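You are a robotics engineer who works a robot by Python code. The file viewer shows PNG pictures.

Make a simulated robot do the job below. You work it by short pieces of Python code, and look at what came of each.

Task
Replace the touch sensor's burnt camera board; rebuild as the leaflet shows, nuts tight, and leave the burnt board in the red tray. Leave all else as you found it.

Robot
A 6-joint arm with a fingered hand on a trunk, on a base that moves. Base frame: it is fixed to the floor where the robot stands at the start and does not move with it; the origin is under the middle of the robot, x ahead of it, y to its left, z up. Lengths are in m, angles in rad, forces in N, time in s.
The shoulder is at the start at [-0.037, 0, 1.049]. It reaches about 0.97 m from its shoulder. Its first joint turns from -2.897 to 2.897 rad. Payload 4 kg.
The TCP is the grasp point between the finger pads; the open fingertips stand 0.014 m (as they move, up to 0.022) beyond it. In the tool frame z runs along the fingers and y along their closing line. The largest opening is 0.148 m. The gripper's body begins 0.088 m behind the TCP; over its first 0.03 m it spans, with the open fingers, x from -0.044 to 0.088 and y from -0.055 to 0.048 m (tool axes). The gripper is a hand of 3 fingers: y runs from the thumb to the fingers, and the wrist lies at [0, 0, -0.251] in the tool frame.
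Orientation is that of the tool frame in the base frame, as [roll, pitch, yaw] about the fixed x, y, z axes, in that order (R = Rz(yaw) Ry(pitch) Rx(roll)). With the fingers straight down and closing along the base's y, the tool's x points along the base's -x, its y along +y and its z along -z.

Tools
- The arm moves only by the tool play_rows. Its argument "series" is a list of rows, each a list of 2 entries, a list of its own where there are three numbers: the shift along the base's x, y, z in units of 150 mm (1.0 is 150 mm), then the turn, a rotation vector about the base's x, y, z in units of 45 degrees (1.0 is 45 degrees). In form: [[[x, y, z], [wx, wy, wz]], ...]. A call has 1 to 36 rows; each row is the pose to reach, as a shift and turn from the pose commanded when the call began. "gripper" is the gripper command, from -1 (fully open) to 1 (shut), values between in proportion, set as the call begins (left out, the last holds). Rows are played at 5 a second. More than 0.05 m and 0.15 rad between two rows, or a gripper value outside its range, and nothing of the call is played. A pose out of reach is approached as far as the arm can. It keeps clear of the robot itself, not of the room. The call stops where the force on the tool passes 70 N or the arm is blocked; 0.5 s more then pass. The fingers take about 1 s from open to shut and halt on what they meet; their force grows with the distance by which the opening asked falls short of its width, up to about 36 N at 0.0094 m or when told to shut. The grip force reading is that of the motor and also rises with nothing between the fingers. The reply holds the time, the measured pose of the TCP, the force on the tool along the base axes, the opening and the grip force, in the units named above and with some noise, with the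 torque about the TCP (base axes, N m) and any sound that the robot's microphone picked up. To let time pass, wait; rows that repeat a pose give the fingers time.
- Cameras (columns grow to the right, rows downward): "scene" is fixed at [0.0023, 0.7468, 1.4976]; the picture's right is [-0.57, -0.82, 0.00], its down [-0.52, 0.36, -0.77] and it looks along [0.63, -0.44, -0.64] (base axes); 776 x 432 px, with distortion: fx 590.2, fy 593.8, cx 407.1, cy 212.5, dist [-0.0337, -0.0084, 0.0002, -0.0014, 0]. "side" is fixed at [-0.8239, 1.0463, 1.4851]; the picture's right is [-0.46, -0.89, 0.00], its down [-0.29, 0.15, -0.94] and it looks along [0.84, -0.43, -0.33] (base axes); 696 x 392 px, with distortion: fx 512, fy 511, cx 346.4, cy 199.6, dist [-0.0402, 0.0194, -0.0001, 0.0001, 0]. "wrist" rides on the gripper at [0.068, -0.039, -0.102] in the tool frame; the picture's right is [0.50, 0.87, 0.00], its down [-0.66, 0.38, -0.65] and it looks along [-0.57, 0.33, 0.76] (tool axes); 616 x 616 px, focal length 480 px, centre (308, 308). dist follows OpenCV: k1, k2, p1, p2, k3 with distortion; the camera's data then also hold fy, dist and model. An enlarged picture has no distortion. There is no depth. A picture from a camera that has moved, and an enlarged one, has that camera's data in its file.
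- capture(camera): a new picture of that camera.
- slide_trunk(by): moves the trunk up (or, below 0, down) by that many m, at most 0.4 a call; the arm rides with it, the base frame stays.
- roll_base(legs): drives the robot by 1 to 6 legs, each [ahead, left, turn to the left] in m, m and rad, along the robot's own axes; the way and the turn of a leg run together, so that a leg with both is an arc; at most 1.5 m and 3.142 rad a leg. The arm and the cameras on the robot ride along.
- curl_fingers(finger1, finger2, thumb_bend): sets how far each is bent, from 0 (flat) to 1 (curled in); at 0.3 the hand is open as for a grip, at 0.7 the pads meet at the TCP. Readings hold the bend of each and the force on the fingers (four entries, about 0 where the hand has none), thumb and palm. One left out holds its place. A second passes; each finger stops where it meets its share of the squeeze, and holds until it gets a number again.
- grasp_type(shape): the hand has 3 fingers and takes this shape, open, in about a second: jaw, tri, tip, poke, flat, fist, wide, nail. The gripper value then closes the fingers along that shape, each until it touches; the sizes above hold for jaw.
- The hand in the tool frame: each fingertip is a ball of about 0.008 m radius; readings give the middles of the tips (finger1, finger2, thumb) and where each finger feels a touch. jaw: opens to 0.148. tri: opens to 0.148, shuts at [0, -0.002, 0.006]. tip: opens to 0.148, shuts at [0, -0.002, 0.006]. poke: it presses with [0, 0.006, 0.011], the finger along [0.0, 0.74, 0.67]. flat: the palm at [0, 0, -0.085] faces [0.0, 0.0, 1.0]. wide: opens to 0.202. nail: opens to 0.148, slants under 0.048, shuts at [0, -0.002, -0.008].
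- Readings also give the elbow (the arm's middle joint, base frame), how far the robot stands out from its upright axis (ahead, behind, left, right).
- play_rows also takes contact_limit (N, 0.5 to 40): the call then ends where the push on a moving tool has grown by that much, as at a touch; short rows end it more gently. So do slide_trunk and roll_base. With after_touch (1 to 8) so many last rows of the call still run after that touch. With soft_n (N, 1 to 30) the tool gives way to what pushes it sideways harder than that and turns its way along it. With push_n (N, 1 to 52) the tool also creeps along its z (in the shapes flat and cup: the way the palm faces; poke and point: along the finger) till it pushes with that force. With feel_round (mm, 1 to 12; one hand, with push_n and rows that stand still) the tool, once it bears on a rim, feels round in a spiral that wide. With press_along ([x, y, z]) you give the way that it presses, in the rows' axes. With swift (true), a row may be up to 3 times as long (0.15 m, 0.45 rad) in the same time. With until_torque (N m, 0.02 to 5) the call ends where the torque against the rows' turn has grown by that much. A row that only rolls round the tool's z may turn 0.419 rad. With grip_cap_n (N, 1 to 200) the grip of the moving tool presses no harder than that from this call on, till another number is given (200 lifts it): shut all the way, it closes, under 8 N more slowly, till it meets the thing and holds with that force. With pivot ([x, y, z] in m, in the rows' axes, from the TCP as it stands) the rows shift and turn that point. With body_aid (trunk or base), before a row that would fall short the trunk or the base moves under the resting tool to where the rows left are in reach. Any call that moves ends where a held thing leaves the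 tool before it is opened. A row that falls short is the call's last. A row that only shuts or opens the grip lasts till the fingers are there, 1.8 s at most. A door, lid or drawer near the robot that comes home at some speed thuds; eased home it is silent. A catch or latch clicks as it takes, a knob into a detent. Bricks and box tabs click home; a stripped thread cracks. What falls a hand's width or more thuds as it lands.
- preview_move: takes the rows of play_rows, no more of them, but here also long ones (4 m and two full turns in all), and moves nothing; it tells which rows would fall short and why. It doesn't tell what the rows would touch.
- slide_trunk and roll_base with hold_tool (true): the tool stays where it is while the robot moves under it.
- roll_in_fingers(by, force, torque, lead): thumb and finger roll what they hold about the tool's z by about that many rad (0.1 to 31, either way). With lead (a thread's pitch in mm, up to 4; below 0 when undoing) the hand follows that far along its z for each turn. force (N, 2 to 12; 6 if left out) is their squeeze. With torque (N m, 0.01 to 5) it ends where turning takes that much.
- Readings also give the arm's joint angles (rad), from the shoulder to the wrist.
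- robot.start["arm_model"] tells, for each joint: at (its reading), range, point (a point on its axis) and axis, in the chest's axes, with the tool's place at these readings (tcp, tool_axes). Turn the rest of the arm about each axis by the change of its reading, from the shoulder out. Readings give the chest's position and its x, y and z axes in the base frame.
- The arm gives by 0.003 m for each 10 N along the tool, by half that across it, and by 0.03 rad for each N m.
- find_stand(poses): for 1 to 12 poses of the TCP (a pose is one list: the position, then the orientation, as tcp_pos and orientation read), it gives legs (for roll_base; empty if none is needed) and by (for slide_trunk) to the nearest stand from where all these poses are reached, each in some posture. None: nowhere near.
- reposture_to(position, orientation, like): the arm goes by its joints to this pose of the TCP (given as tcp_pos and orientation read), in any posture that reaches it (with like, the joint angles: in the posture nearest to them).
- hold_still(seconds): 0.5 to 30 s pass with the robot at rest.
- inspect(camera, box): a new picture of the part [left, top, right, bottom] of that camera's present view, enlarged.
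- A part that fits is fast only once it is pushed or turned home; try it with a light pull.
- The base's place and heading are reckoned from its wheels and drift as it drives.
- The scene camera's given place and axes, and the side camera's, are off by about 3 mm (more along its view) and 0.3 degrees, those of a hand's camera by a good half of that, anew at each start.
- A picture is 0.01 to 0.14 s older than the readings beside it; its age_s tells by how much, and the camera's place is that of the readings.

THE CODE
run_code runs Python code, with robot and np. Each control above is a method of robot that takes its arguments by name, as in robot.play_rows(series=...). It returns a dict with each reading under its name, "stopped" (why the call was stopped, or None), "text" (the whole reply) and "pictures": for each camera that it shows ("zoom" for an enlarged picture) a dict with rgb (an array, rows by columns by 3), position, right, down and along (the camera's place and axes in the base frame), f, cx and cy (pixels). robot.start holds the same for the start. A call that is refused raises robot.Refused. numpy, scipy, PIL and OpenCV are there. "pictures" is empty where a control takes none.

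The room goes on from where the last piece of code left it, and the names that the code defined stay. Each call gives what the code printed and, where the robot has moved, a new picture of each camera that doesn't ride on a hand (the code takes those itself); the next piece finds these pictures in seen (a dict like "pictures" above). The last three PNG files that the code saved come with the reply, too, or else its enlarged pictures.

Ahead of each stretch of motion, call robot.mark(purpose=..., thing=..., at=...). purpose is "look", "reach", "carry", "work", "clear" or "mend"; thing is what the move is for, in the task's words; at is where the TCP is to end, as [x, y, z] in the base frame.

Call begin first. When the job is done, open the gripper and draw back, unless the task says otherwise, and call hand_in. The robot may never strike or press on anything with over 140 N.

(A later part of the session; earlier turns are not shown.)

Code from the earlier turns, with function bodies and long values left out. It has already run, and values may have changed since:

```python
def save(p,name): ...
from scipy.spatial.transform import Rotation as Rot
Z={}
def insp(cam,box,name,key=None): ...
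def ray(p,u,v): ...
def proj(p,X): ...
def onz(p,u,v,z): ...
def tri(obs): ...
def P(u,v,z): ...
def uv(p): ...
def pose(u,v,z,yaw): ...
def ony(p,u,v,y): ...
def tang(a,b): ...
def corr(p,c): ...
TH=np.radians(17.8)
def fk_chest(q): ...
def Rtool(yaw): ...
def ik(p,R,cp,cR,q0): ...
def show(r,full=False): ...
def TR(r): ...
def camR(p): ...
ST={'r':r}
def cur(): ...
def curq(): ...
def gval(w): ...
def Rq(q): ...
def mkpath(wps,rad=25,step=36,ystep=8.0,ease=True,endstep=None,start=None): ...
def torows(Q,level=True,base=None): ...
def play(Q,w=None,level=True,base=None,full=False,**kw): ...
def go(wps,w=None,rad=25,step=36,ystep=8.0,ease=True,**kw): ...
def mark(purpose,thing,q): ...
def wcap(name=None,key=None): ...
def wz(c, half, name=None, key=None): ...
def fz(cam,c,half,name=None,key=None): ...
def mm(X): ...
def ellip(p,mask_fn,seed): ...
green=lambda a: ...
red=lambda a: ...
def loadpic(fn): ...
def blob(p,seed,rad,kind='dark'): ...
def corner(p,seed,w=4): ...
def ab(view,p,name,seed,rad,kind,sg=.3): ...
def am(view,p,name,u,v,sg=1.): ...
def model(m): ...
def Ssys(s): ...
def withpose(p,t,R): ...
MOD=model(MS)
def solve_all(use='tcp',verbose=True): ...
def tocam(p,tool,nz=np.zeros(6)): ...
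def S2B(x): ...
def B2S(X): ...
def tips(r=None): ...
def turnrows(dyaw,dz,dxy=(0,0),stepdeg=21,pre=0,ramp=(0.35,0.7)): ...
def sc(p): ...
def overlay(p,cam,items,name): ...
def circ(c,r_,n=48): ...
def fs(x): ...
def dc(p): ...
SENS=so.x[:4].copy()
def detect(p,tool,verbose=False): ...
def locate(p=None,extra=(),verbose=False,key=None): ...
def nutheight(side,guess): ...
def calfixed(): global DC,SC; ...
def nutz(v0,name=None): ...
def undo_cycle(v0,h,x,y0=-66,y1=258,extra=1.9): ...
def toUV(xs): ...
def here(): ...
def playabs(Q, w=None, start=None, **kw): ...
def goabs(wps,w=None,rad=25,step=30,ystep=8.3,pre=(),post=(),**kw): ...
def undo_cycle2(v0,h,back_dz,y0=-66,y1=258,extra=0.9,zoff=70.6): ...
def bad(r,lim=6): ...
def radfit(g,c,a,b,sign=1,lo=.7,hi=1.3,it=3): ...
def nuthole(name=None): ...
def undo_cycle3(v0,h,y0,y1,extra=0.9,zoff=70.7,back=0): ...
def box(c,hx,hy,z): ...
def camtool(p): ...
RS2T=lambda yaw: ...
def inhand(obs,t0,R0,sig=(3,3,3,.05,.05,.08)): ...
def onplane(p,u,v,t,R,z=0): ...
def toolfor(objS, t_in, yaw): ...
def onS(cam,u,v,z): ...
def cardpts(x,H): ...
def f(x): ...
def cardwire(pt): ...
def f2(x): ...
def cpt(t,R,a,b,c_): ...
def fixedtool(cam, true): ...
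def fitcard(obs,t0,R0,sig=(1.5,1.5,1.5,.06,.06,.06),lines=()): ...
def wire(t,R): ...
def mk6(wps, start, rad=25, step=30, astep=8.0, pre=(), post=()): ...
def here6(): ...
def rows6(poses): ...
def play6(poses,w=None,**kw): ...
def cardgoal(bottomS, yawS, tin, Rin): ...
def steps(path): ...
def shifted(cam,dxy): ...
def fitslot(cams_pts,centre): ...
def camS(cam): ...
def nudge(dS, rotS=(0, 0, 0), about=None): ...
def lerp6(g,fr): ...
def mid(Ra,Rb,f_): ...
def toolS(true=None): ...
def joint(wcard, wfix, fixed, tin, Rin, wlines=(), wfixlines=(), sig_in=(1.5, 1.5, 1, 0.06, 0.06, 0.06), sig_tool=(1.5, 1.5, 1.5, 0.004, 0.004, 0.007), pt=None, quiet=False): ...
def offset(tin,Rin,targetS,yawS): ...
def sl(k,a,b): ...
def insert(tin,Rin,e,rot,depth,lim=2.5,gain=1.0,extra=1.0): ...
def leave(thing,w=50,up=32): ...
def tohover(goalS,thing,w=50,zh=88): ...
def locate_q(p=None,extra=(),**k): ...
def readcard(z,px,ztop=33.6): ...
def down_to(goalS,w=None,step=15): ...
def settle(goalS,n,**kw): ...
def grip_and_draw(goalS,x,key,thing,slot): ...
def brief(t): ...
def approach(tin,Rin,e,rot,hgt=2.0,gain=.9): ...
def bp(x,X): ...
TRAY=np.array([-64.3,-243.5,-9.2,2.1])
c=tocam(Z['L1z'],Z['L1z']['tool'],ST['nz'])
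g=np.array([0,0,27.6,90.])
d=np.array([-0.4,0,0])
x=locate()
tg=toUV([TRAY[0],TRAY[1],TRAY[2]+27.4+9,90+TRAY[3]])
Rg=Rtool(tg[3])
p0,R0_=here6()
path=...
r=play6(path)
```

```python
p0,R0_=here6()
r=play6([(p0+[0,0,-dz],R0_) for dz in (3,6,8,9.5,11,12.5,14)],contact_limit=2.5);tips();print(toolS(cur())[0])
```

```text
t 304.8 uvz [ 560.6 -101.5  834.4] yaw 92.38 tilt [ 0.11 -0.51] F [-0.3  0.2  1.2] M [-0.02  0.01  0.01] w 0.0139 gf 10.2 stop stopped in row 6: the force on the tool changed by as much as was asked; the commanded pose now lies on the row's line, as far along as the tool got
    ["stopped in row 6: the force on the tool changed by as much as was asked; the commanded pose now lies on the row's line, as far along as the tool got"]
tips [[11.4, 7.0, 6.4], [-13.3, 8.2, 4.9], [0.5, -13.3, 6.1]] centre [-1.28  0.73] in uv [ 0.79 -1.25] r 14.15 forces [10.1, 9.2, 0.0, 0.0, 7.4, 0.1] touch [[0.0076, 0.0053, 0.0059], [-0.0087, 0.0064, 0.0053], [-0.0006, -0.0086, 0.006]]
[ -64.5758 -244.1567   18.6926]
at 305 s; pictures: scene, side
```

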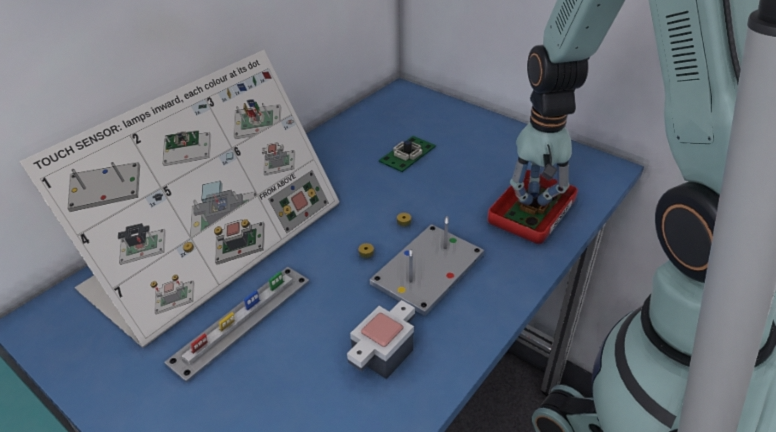

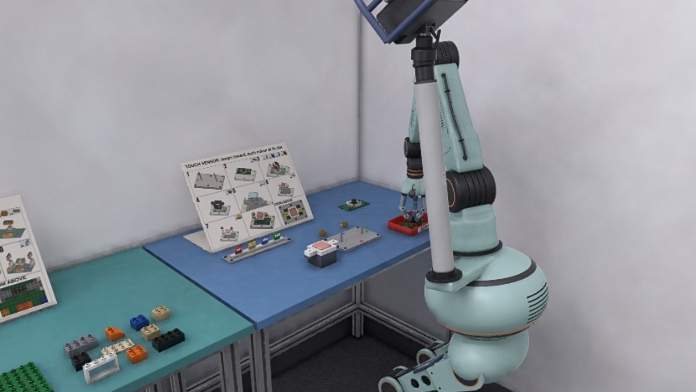

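```python
leave('burnt camera board',w=38,up=26)
goalN=np.array([233.3,-249.3,-12+27.6,90.0]);tg=toUV([goalN[0],goalN[1],46,90]);mark('reach','new camera board',toUV(goalN));p0,R0_=here6();Rg=Rtool(tg[3])
path=mk6([(p0+[25,0,22],R0_),(tg[:3]+[-30,0,20],Rg),(tg[:3],Rg)],(p0,R0_),rad=30,step=30,astep=7.3)
print(robot.preview_move(series=rows6(path))['text'].split('\n')[0])
r=play6(path,w=42)
wcap('a.png','N0');z=wz((308,200),110,'b.png','N0z');fz('scene',(558,-100,825),45,'c.png','L5s')
```

```text
t 307.4 uvz [ 561.1 -101.3  859.7] yaw 92.38 tilt [ 0.11 -0.51] F [ 0.  -0.3  0. ] M [ 0.03 -0.02 -0.03] w 0.0374 gf 0.0 stop None
every row is in reach
t 310.1 uvz [ 857.9 -100.5  860. ] yaw 91.29 tilt [-0.21  0.17] F [ 0.5  1.2 -0.5] M [-0.04  0.01  0.03] w 0.0426 gf 0.0 stop None
at 310 s; pictures: scene, side, a.png, b.png, c.png
```

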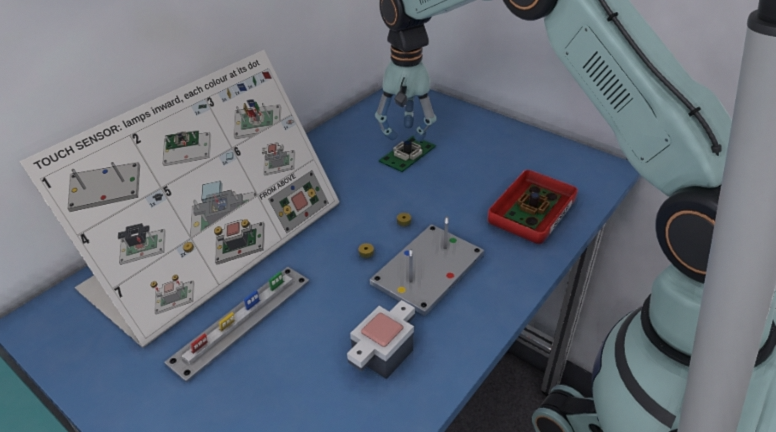

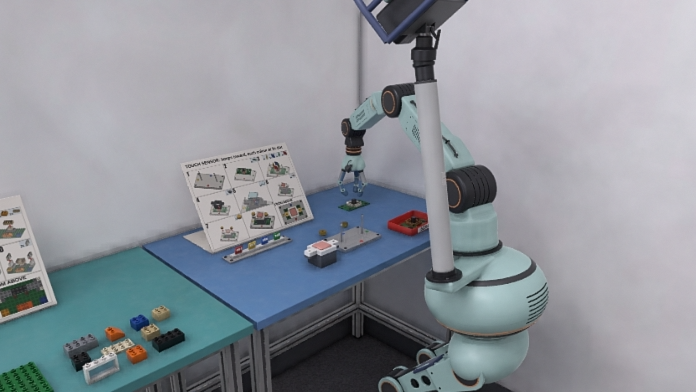

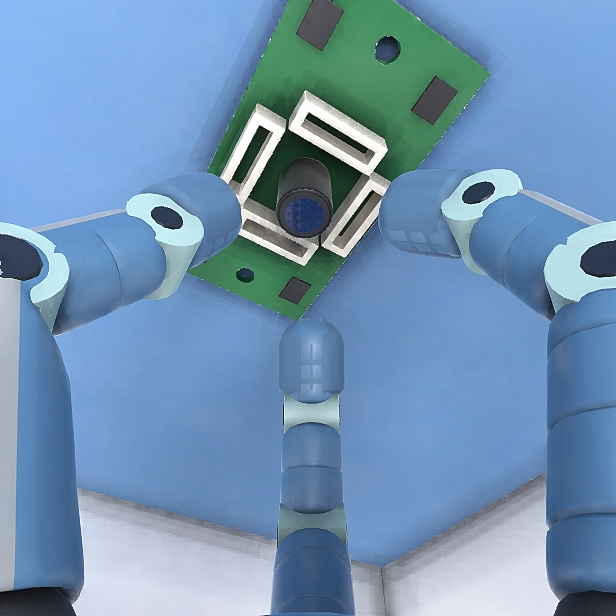

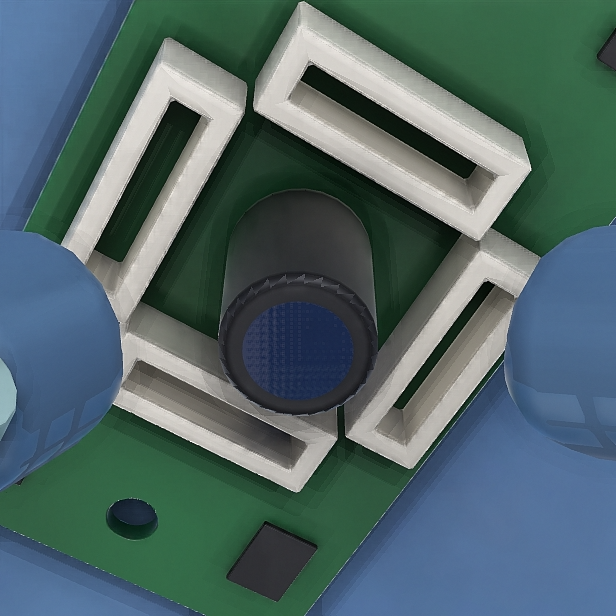

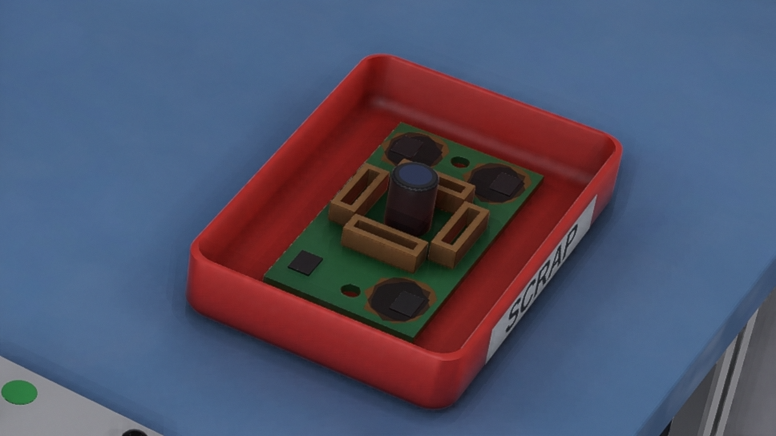

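```python
pf,zz=Z['N0'],Z['N0z']
ob=[(pf,(0,48,3.37),387.8,49.8,.7),(pf,(30.92,58.65,3.37),490.5,73.5,.7),(zz,(0,-48,3.37),132.5,518.5,1.5),(zz,(0,0,28),298.5,351.5,1.5),(zz,(15,-25.85,12.4),299.5,491.5,2),(zz,(25.85,-15,12.4),412.5,469.5,2),(zz,(15.85,-15,12.4),345.5,437.5,2),(zz,(-15,15.85,12.4),253.5,107.5,2),(zz,(15,15.85,12.4),477.5,240.5,2),(zz,(15,25.85,12.4),531.5,169.5,2),(zz,(-15.85,15,12.4),246.5,110.5,2)]
tN,RN=inhand(ob,np.array([0,0,57.]),RS2T(90),sig=(5,5,5,.008,.008,.05))
tt,RT=toolS(cur());print('board in S',tt+RT@tN,np.degrees(Rot.from_matrix(RT@RN).as_rotvec()))
ST['true']=cur();NBS=tt+RT@tN;yb=np.degrees(Rot.from_matrix(RT@RN).as_rotvec())[2]
goalN=np.r_[NBS+[0,0,27.9],90+yb];print(goalN)
```

```text
in hand at [-1.12 -2.08 56.63] rot deg [-0.35 -0.33  0.68] res [-0.1 -0.3  0.8  0.4  0.   0.6  0.2  0.4 -0.5 -0.2 -1.  -0.9  0.5 -1.2  0.7  0.7  0.6 -0.2 -0.7 -0.5 -1.   0.5]
board in S [ 230.3906 -248.2539  -12.3347] [-0.1568 -0.1452 -0.1978]
[ 230.3906 -248.2539   15.5653   89.8022]
at 310 s; pictures: none, as the robot has not moved
```

```python
down_to(goalN,step=12)
wcap('a.png','N1');z=wz((308,215),110,'b.png','N1z')
```

```text
t 311.4 uvz [ 854.4 -103.   831.7] yaw 90.72 tilt [-0.15  0.28] F [ 0.2  0.4 -0.3] M [ 0.02 -0.03 -0.01] w 0.0426 gf 0.1 stop None
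at 311 s; pictures: scene, side, a.png, b.png
```

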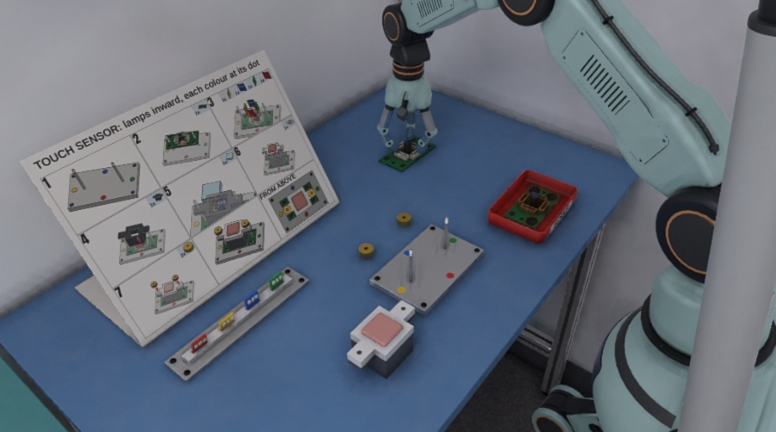

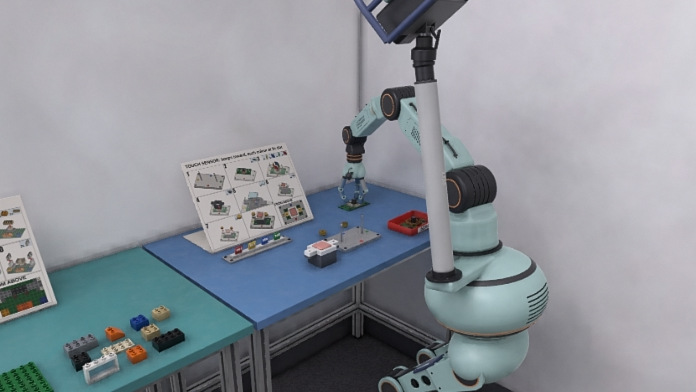

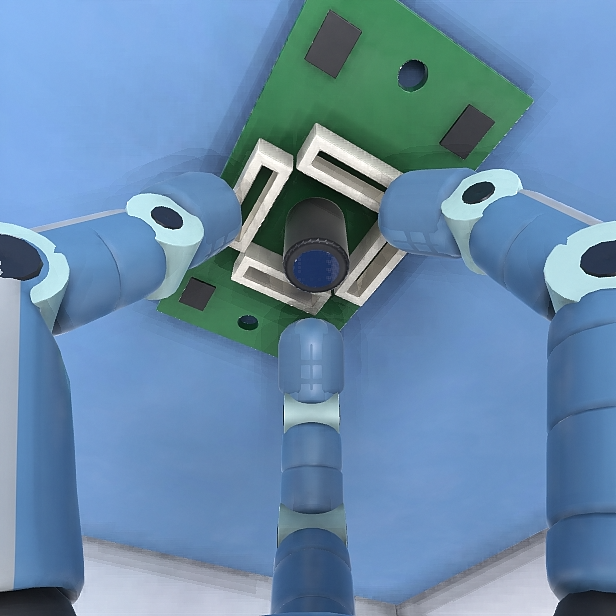

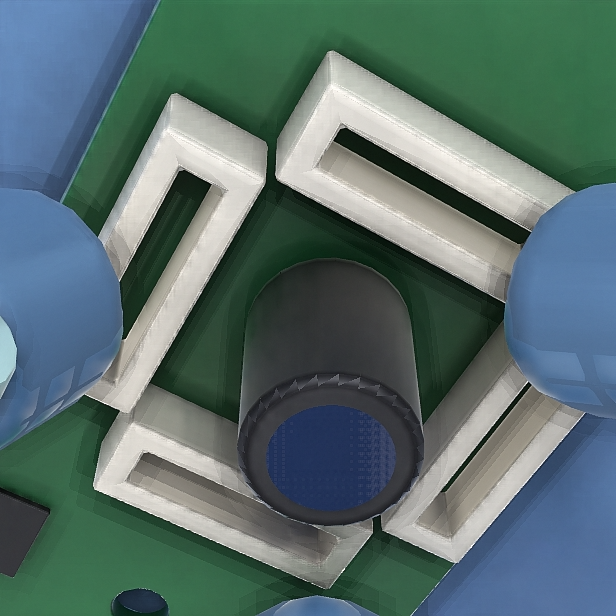

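```python
pf,zz=Z['N1'],Z['N1z']
ob=[(pf,(0,48,3.37),413.3,75.8,.7),(pf,(30.92,58.65,3.37),534.5,99.5,.7),(pf,(0,-48,3.37),248,323,.7),(pf,(-30.92,-58.65,3.37),157,309,.7),(zz,(0,0,28),331.5,458.5,1.5),(zz,(15,-25.85,12.4),330.5,588.5,2),(zz,(25.85,-15,12.4),457.5,563.5,2),(zz,(15.85,-15,12.4),383.5,530.5,2),(zz,(-15,15.85,12.4),275.5,176.5,2),(zz,(-15.85,15,12.4),266.5,181.5,2),(zz,(-15,-25.85,12.4),94.5,487.5,2)]
tN,RN=inhand(ob,np.array([0,0,28.]),RS2T(90),sig=(5,5,5,.008,.008,.05))
d=toolS()[1]@(tN-[-0.3,0.3,27.6]);print(d)
g=nudge(d*.8);r=play6([g]*7,w=0,grip_cap_n=10);tips()
if min(r['finger forces'][i] for i in(0,1,4))<1.5 or bad(r,4): print('CHECK')
else:
    tg=toUV([0,0,27.6+69+8,90]);mark('carry','new camera board: onto the studs',toUV([0,0,27.6,90]))
    p0,R0_=here6();r=play6([(p0+[0,0,dz],R0_) for dz in (0.7,2.5,7,14)]);tips()
wcap('a.png','N2')
```

```text
in hand at [ 0.72  0.66 28.3 ] rot deg [-0.45 -0.22 -0.26] res [-0.5 -1.3  0.4  1.4  1.  -0.1 -0.7  1.3 -0.1  0.7 -0.7 -0.3 -0.4 -0.7  0.1 -0.9  0.9  0.5 -0.8 -0.4  0.9 -0.4]
[ 0.3636  1.0174 -0.6963]
t 313.2 uvz [ 854.2 -104.6  831.8] yaw 90.72 tilt [-0.15  0.28] F [ 0.3  1.4 -0.4] M [ 0.04 -0.    0.03] w 0.0121 gf 9.9 stop None
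    ['mean force: [-0.09, -0.04, 0.12]']
tips [[13.8, 8.1, 6.1], [-13.0, 7.4, 5.3], [-0.2, -11.3, 6.2]] centre [0.53 2.93] in uv [2.92 0.56] r 14.25 forces [10.0, 8.4, 0.1, 0.0, 10.0, 0.1] touch [[0.0092, 0.0064, 0.0061], [-0.0077, 0.0057, 0.0052], [-0.0002, -0.006, 0.0071]]
t 314.4 uvz [ 855.7 -102.   844.9] yaw 90.72 tilt [-0.15  0.17] F [ 0.1  0.6 -1. ] M [-0.04  0.01  0.03] w 0.012 gf 9.9 stop None
tips [[13.8, 8.1, 6.1], [-13.0, 7.4, 5.3], [-0.2, -11.3, 6.2]] centre [0.53 2.93] in uv [2.92 0.56] r 14.25 forces [10.1, 8.6, 0.0, 0.0, 9.7, 0.0] touch [[0.0085, 0.0067, 0.0063], [-0.0077, 0.0062, 0.0047], [-0.0004, -0.0057, 0.0062]]
at 314 s; pictures: scene, side, a.png
```

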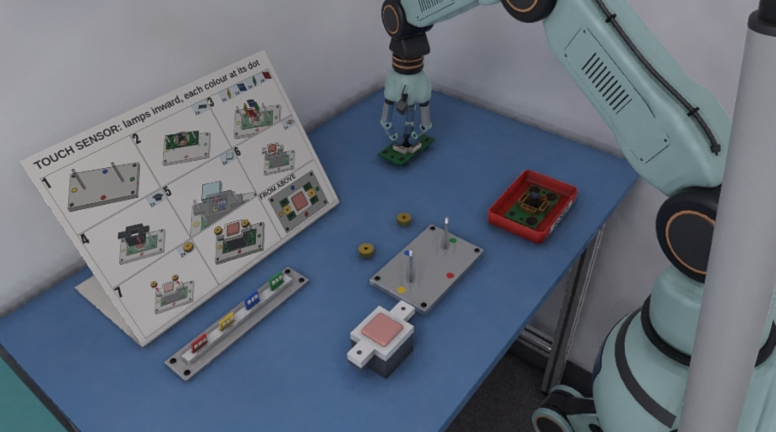

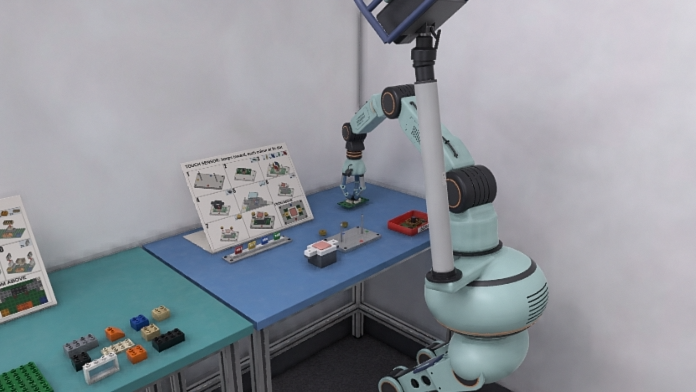

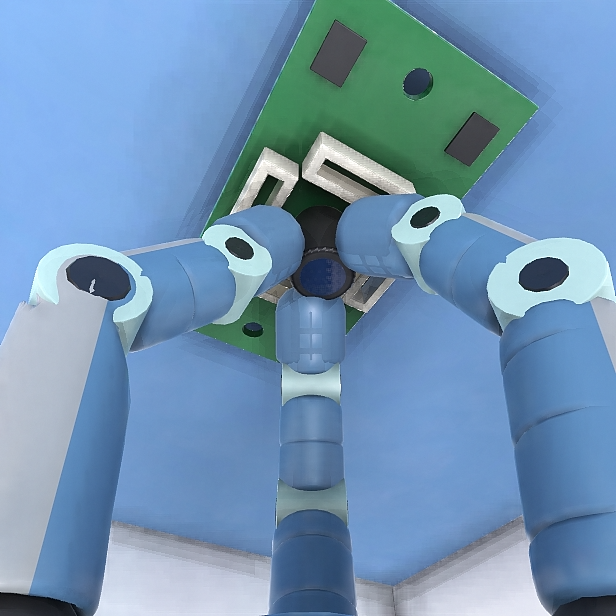

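```python
pf=Z['N2']
ob=[(pf,(0,48,3.37),418.5,84.5,.8),(pf,(30.92,58.65,3.37),540,108,.8),(pf,(0,-48,3.37),253.5,330,.8),(pf,(0,0,28),320,274.5,1),(pf,(-15,15.85,12.4),302.5,175,1)]
tN,RN=inhand(ob,np.array([0.5,2.5,27.6]),RS2T(90),sig=(2,2,1,.01,.01,.03))
def objgoal(posS,yawS,tin,Rin):
    Rc=Rot.from_euler('z',TH+np.radians(SENS[3]+yawS)).as_matrix();R=Rc@Rin.T
    return uv(S2B(posS)-R@tin/1000)*1000,R
g=objgoal([0,0,77],0,tN,RN);p0,R0_=here6()
path=mk6([(p0+[-15,15,55],R0_),(g[0]+[90,-80,22],g[1]),(g[0]+[8,-6,20],g[1]),g],(p0,R0_),rad=30,step=28,astep=7.3)
print(np.array([B2S(P(*(p_[0]/1000))) for p_ in path]).round(0))
r=play6(path);tips()
wcap('a.png','N3');x=locate(verbose=True)
z=wz((418,84),45,'b.png','N3a');z=wz((253,330),45,None,'N3b');fz('side',(622,143,890),18,'c.png','N3d')
```

```text
in hand at [-0.09  2.93 27.32] rot deg [-1.15 -0.59 -0.39] res [-0.4 -1.7 -0.2  0.6 -0.3 -1.2  1.4  1.4 -0.   0.7]
[[ 228. -244.   40.]
 [ 221. -238.   63.]
 [ 209. -225.   83.]
 [ 193. -206.   91.]
 [ 176. -186.   97.]
 [ 159. -166.  103.]
 [ 142. -146.  108.]
 [ 125. -126.  114.]
 [ 108. -106.  119.]
 [  90.  -87.  124.]
 [  71.  -68.  126.]
 [  52.  -49.  126.]
 [  32.  -31.  125.]
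 [  13.  -13.  123.]
 [   1.   -3.  113.]
 [  -2.   -0.  104.]]
t 318.1 uvz [619.5 140.  921.6] yaw 90.15 tilt [-0.95  0.63] F [-0.8 -0.4 -0.3] M [0.   0.01 0.01] w 0.012 gf 9.9 stop None
tips [[13.8, 8.1, 6.1], [-13.4, 7.9, 5.2], [-0.2, -11.3, 6.2]] centre [0.24 3.14] in uv [3.14 0.24] r 14.44 forces [10.2, 8.1, 0.0, 0.0, 8.9, 0.0] touch [[0.0091, 0.0057, 0.0059], [-0.008, 0.0056, 0.0056], [0.0001, -0.006, 0.0067]]
red [-2.1  1.1] [1. 1.] True
scrFR [-1.9  0.6] [1.03 1.  ] True
scrBR [-1.4 -1.9] [1.73 1.87] False
located by ['red', 'scrFR'] tool in sensor frame [ -1.77  -2.65 105.91] yaw 89.42 tilt [-0.93  0.65] err [0.51 0.8  0.01] res 0.2
at 318 s; pictures: scene, side, a.png, b.png, c.png
```

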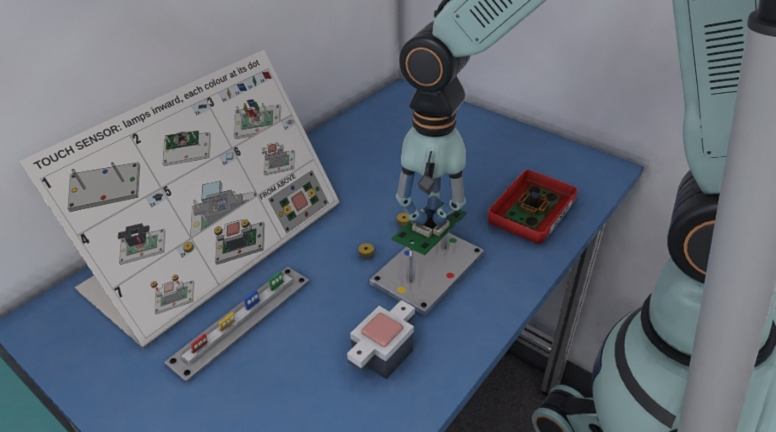

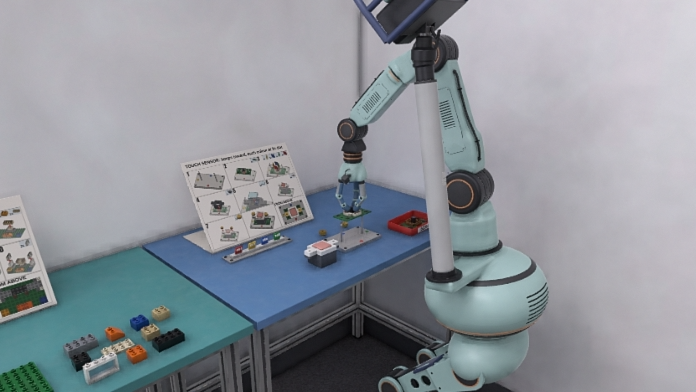

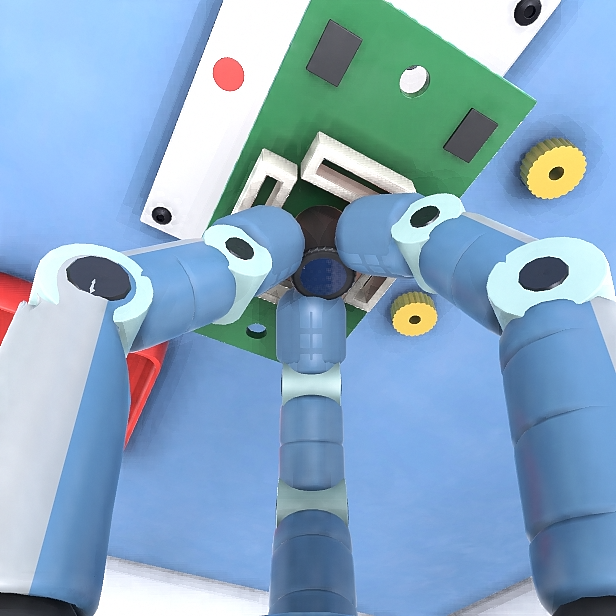

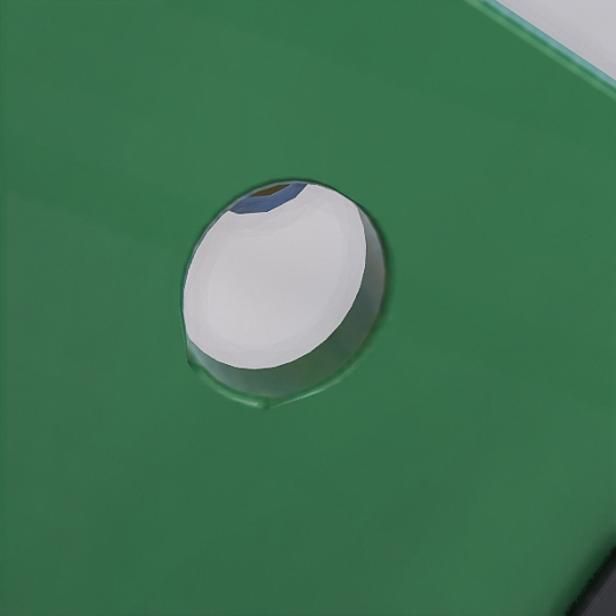

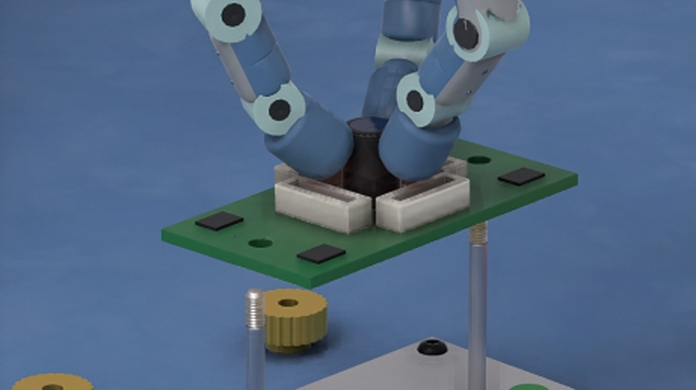

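```python
save(Z['N3b'],'a.png');z=wz((520,60),60,'b.png','N3c');fz('scene',(622,143,870),40,'c.png','N3s')
```

```text
at 318 s; pictures: a.png, b.png, c.png
```

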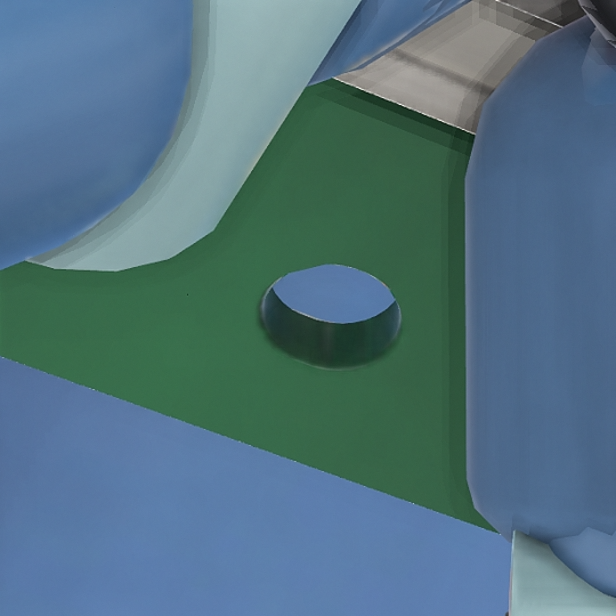

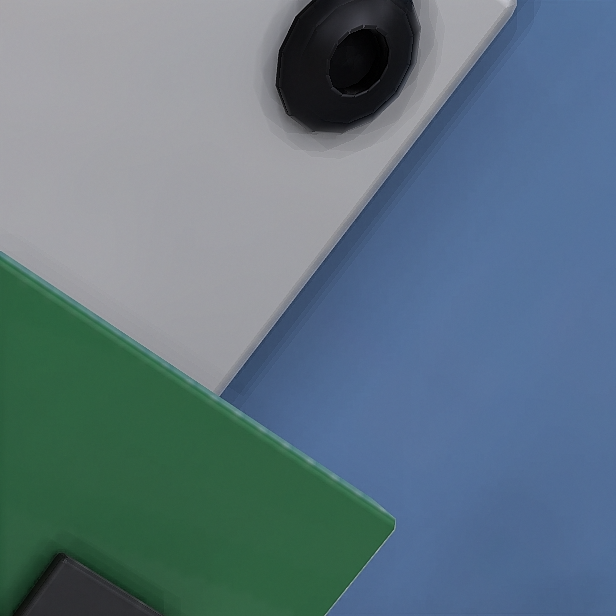

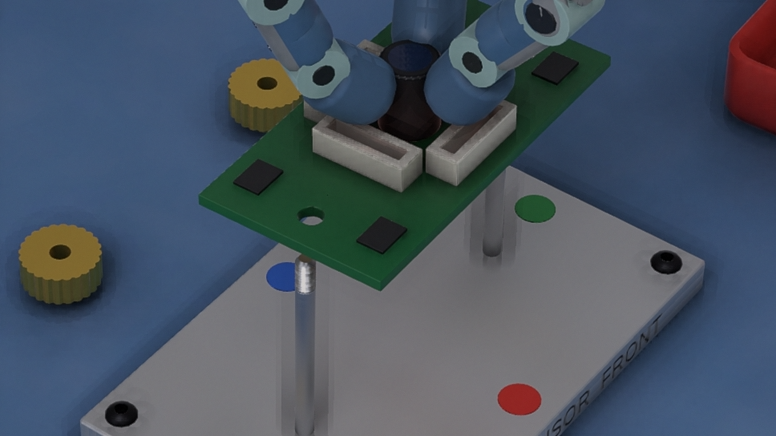

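```python
ptb=lambda t,R,x_,y_,z_: t+R@np.array([x_,y_,z_],float)
pf=Z['N3'];wf=[(p_,MOD[n],u-.5,v-.5,sg) for p_,n,u,v,sg in detect(pf,pf['tool'])]+[(Z['N3c'],MOD['scrBL'],348,57,3)]
BT=3.37
tN,RN=joint([(Z['N3a'],(0,48,BT),284.5,291,2.5),(Z['N3b'],(0,-48,BT),332,316,2.5),(Z['N3c'],(30.92,58.65,BT),399,522,3),(pf,(0,0,28),319.5,274,1)],wf,
 [(camS(dc(Z['N3d'])),[((0,48,69),254,291),((45.84,-75.74,.2),432,347)],[((-30.92,58.65,BT),311,279),((30.92,58.65,BT),162,231),((-30.92,-58.65,BT),577,174),((0,48,BT),260,243),((0,-48,BT),479,160)],1.2),
  (camS(sc(Z['N3s'])),[((0,48,69),305,258),(MOD['scrFL'],121,414),(MOD['scrFR'],666,262),(MOD['red'],519,399),(MOD['green'],535,208),((0,-48,0),492,252)],[((30.92,58.65,BT),199,195),((-30.92,58.65,BT),381,281),((-30.92,-58.65,BT),610,55),((0,48,BT),311,215)],1.2)],
 tN,RN,pt=ptb,sig_in=(1.5,1.5,1,.03,.03,.05))
def objpose(tin,Rin):
    tt,RT=toolS();c=tt+RT@tin;Rb=RT@Rin;e=np.degrees(Rot.from_matrix(Rb).as_rotvec())
    print('object at',c.round(2),'turned',e.round(2),'holes',(c+Rb@[0,48,0]-[0,48,0]).round(2),(c+Rb@[0,-48,0]-[0,-48,0]).round(2));return c,e
c,e=objpose(tN,RN)
```

```text
tool err [ 0.55  0.56 -0.03] [-0.05  0.16  0.1 ] in-hand change [-0.03  0.06 -0.31] [ 1.1 -0.3 -1.5] foot sd [0.26 0.26 0.34] 
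 res [ -0.1  -1.3  -0.1   0.4  -0.8   1.1   3.6   2.7   0.4  -0.1   0.   -0.3  -0.7  -0.2  -0.1  -0.    0.8  -3.1  -1.3   1.7   0.9  -0.3  -1.2  -1.1   0.5   0.1
   0.5   1.   -0.6   0.5  -0.   -0.1   0.3  -2.7 212.1 119.1  -0.6  -0.    0.1  -0.5  -0.3   0.5  -0.4  -1.9  -0.6  -0.6   0.    0.2   0.    0.8  -0.1   0.6]
object at [ 1.   -2.35 78.81] turned [-0.24  1.06  1.34] holes [-0.13 -2.37 78.62] [ 2.13 -2.34 79.  ]
at 318 s; pictures: none, as the robot has not moved
```

```python
x=locate()
tN,RN=joint([(Z['N3a'],(0,48,BT),284.5,291,2.5),(Z['N3b'],(0,-48,BT),332,316,2.5),(Z['N3c'],(30.92,58.65,BT),399,522,6),(pf,(0,0,28),319.5,274,1)],wf,
 [(camS(dc(Z['N3d'])),[((0,48,69),254,291),((45.84,-75.74,.2),432,347)],[((-30.92,58.65,BT),311,279),((30.92,58.65,BT),162,231),((-30.92,-58.65,BT),577,174),((0,48,BT),260,243),((0,-48,BT),479,160)],1.2),
  (camS(sc(Z['N3s'])),[((0,48,69),305,258),(MOD['scrBL'],121,414),(MOD['scrFR'],666,262),(MOD['red'],519,399),(MOD['green'],535,208),((0,-48,0),492,252)],[((30.92,58.65,BT),199,195),((-30.92,58.65,BT),381,281),((-30.92,-58.65,BT),610,55),((0,48,BT),311,215)],1.2)],
 tN,RN,pt=ptb,sig_in=(1.5,1.5,1,.03,.03,.05))
c,e=objpose(tN,RN)
g=nudge((-c[0]*.9,-c[1]*.9,71.0-c[2]),-e,toolS()[1]@tN)
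r=play6(lerp6(g,(.35,.7,.9,1)))
wcap('a.png','N4');x=locate();objpose(tN,RN)
z=wz((418,84),45,'b.png','N4a');z=wz((253,330),45,None,'N4b');fz('side',(622,143,890),18,'c.png','N4d')
```

```text
located by ['red', 'scrFR'] tool in sensor frame [ -1.77  -2.65 105.91] yaw 89.42 tilt [-0.93  0.65] err [0.51 0.8  0.01] res 0.2
tool err [0.62 0.5  0.06] [-0.   0.2  0.1] in-hand change [-0.08  0.04  0.12] [ 0.  -0.1  0. ] foot sd [0.26 0.28 0.36] 
 res [-0.2 -0.6 -0.3  0.5 -0.7  0.8  3.7  2.7  0.4 -0.2  0.1 -0.3 -1.  -0.2 -0.1 -0.   0.8 -3.  -1.3  1.8  0.8 -0.3 -1.2 -1.   0.6  0.   0.5  1.  -0.5  0.5 -0.
 -0.   0.4 -2.3  1.4 -0.1 -0.5  0.4  0.2 -0.1 -0.2  0.9 -0.3 -1.5 -0.6 -0.5 -0.1  0.3  0.1  1.  -0.1  0.7]
object at [ 1.09 -2.48 78.78] turned [-0.26  1.13  1.3 ] holes [ 0.   -2.49 78.58] [ 2.18 -2.46 78.98]
t 319.2 uvz [617.3 144.  912.2] yaw 88.88 tilt [0.34 0.97] F [-0.6 -0.9 -1.4] M [ 0.   -0.02  0.  ] w 0.012 gf 10.0 stop None
located by ['red', 'scrFR', 'scrBL'] tool in sensor frame [-3.09  0.16 97.24] yaw 88.17 tilt [0.39 0.95] err [ 1.35 -0.37  0.75] res 0.1
object at [ 0.14  0.31 70.14] turned [ 0.03 -0.38 -0.02] holes [ 0.16  0.31 70.17] [ 0.12  0.31 70.12]
at 319 s; pictures: scene, side, a.png, b.png, c.png
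```

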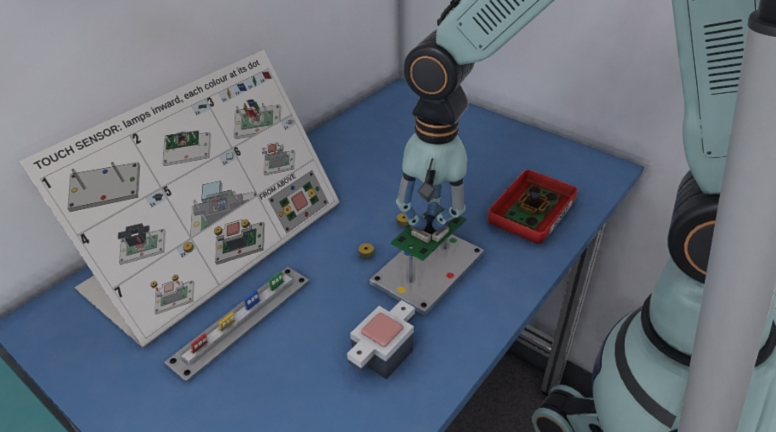

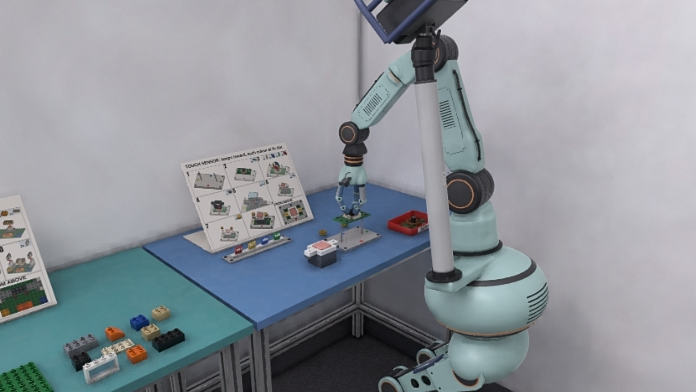

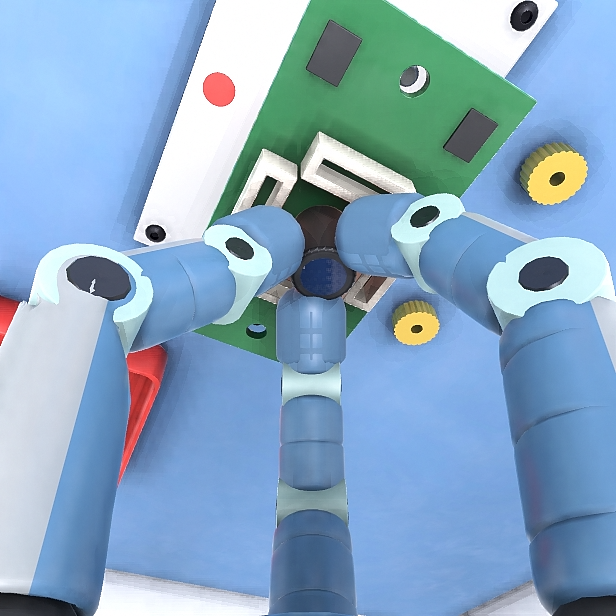

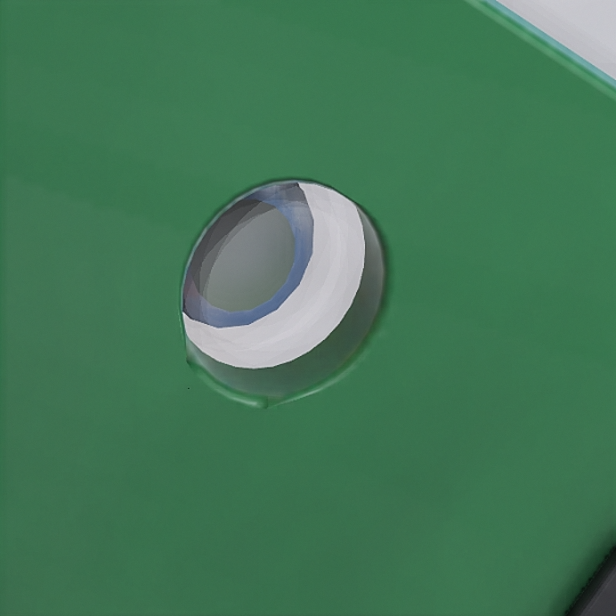

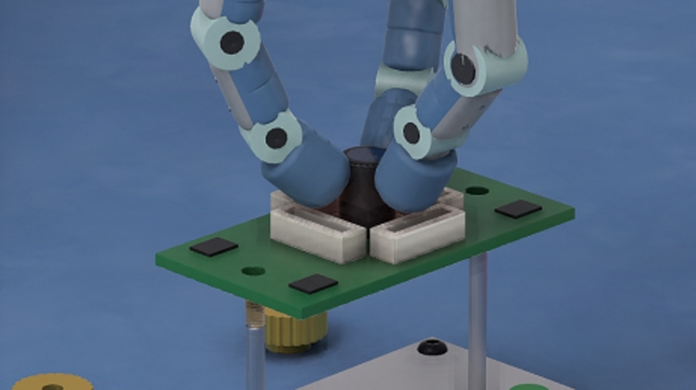

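```python
p0,R0_=here6()
r=play6([(p0+[-.05,-.15,-dz],R0_) for dz in (1,2.5,4.5,7,10)],contact_limit=2.5);tips()
wcap('a.png','N5');x=locate();objpose(tN,RN);fz('side',(622,143,885),18,'c.png','N5d')
```

```text
t 320.7 uvz [617.  144.  903.2] yaw 88.88 tilt [0.34 0.97] F [ 0.6  0.  -1.2] M [-0.03 -0.02  0.01] w 0.0121 gf 10.3 stop None
tips [[13.8, 8.1, 6.1], [-13.4, 7.9, 5.2], [-0.2, -11.3, 6.2]] centre [0.24 3.14] in uv [3.14 0.17] r 14.44 forces [10.8, 8.7, 0.1, 0.1, 8.5, 0.0] touch [[0.0096, 0.0061, 0.0053], [-0.0083, 0.0057, 0.0052], [-0.0007, -0.0058, 0.0056]]
located by ['red', 'scrBL'] tool in sensor frame [-3.78  0.62 87.01] yaw 88.14 tilt [0.37 0.96] err [ 0.97  0.09 -0.48] res 0.1
object at [-0.57  0.77 59.91] turned [ 0.04 -0.36 -0.05] holes [-0.53  0.77 59.94] [-0.61  0.77 59.88]
at 321 s; pictures: scene, side, a.png, c.png
```

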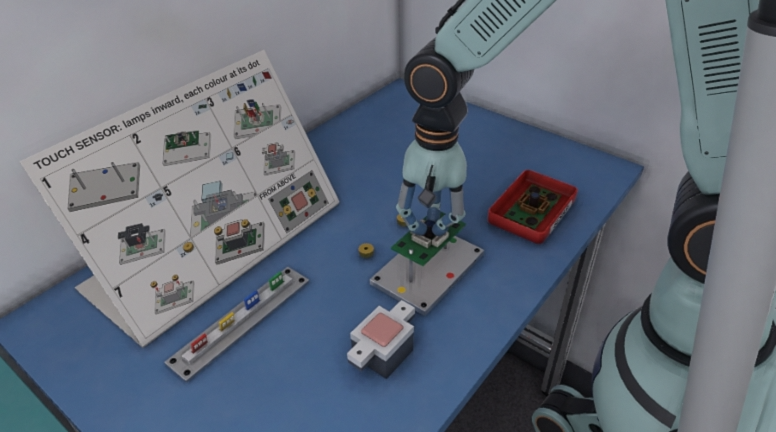

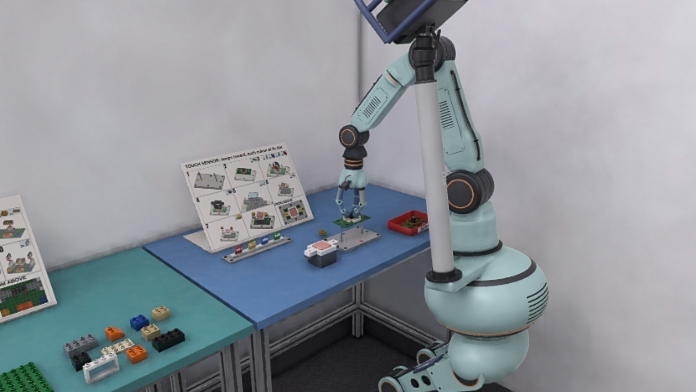

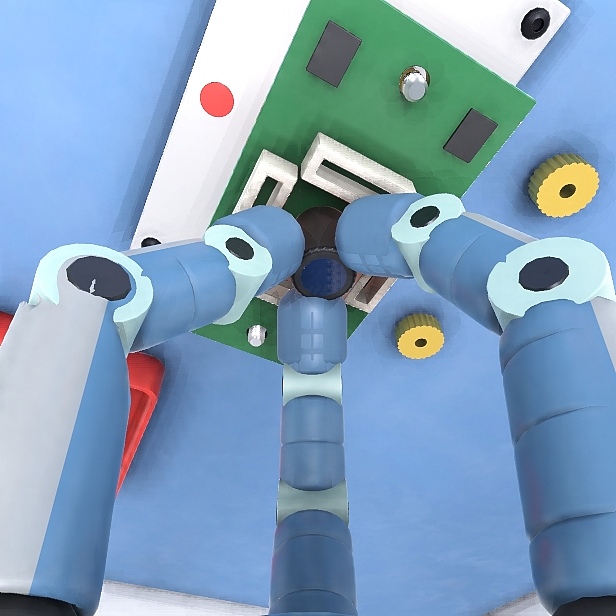

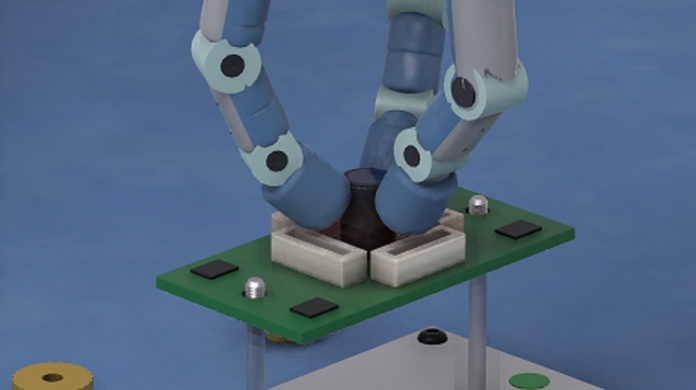

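```python
p0,R0_=here6()
r=play6([(p0+[.4,-.5,-dz],R0_) for dz in (4,10,17,24,31,38,45,51,55,58,60,61.5,63)],contact_limit=6);tips()
wcap('a.png','N6');x=locate();objpose(tN,RN);fz('side',(622,143,830),18,'c.png','N6d')
```

```text
t 322.0 uvz [618.8 143.5 894.9] yaw 88.88 tilt [0.22 0.97] F [ 0.4 -0.2 -0.1] M [-0.02 -0.    0.02] w 0.0111 gf 9.9 stop stopped in row 3: the force on the tool changed by as much as was asked; the commanded pose now lies on the row's line, as far along as the tool got
    ["stopped in row 3: the force on the tool changed by as much as was asked; the commanded pose now lies on the row's line, as far along as the tool got"]
tips [[13.7, 8.7, 6.1], [-13.4, 7.9, 5.2], [-0.2, -11.3, 6.2]] centre [0.3  3.18] in uv [3.19 0.24] r 14.49 forces [10.2, 8.3, 0.0, 0.1, 7.9, 0.0] touch [[0.0089, 0.0065, 0.0064], [-0.0079, 0.0079, 0.0067], [-0.0005, -0.005, 0.006]]
located by ['red', 'scrBL'] tool in sensor frame [-3.61 -0.8  79.78] yaw 88.10 tilt [0.2  0.95] err [-0.68 -0.85  0.59] res 0.1
object at [-0.48 -0.66 52.67] turned [ 0.03 -0.19 -0.08] holes [-0.41 -0.66 52.69] [-0.55 -0.66 52.64]
at 322 s; pictures: scene, side, a.png, c.png
```

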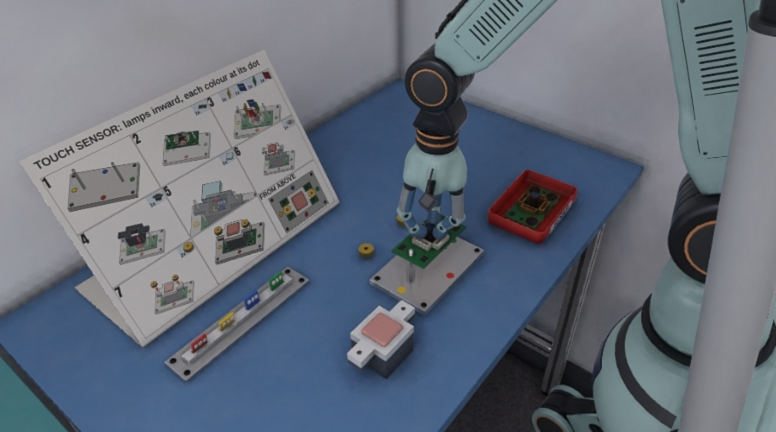

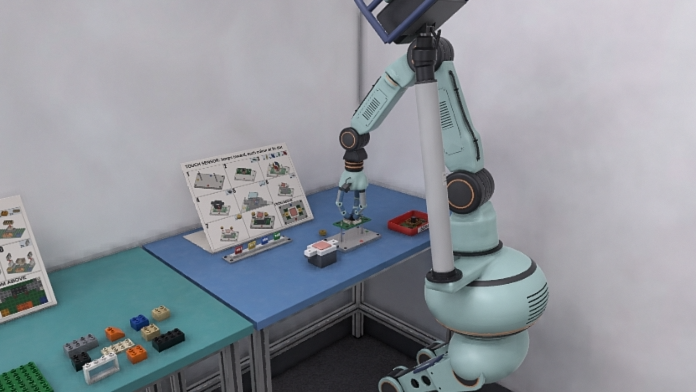

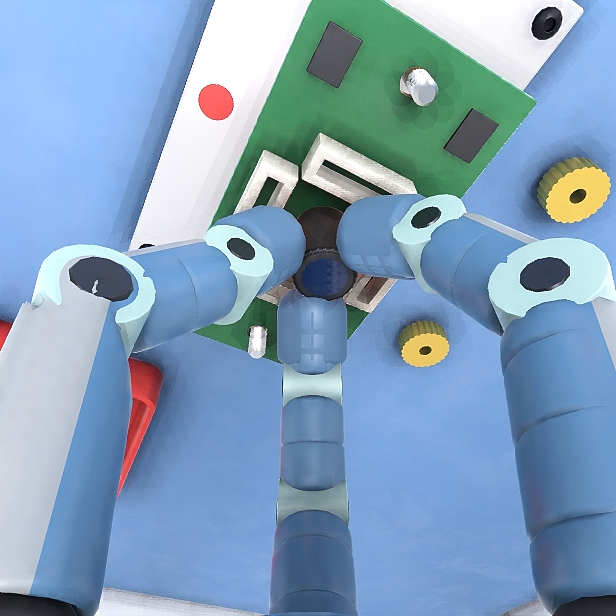

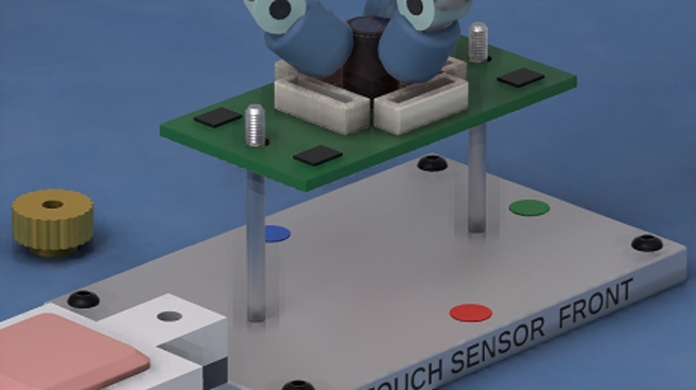

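```python
p0,R0_=here6()
r=play6([(p0+[.4,.55,-dz],R0_) for dz in (0.5,2.5,6,11,17,24,31,38,44,48,51,53,54.5,56)],contact_limit=7);tips()
wcap('a.png','N6');x=locate();objpose(tN,RN);fz('side',(622,143,830),18,'c.png','N6d')
```

```text
t 325.7 uvz [618.8 142.8 842.9] yaw 88.88 tilt [0.22 0.97] F [ 0.2 -0.2  1.3] M [-0.   -0.01  0.  ] w 0.0108 gf 10.5 stop stopped in row 14: the force on the tool changed by as much as was asked; the commanded pose now lies on the row's line, as far along as the tool got
    ["stopped in row 14: the force on the tool changed by as much as was asked; the commanded pose now lies on the row's line, as far along as the tool got"]
tips [[13.7, 8.7, 6.1], [-13.4, 7.9, 5.2], [-0.2, -11.3, 6.2]] centre [0.3  3.18] in uv [3.19 0.24] r 14.49 forces [11.0, 9.4, 0.1, 0.0, 8.2, 0.0] touch [[0.0088, 0.0062, 0.0051], [-0.0076, 0.0074, 0.006], [0.0001, -0.0053, 0.0066]]
located by ['red'] tool in sensor frame [-2.57 -0.02 26.87] yaw 88.00 tilt [0.24 0.98] err [ 0.37  0.68 -0.32] res 0.0
object at [ 0.58  0.14 -0.24] turned [ 0.06 -0.23 -0.19] holes [ 0.74  0.14 -0.19] [ 0.42  0.14 -0.29]
at 326 s; pictures: scene, side, a.png, c.png
```

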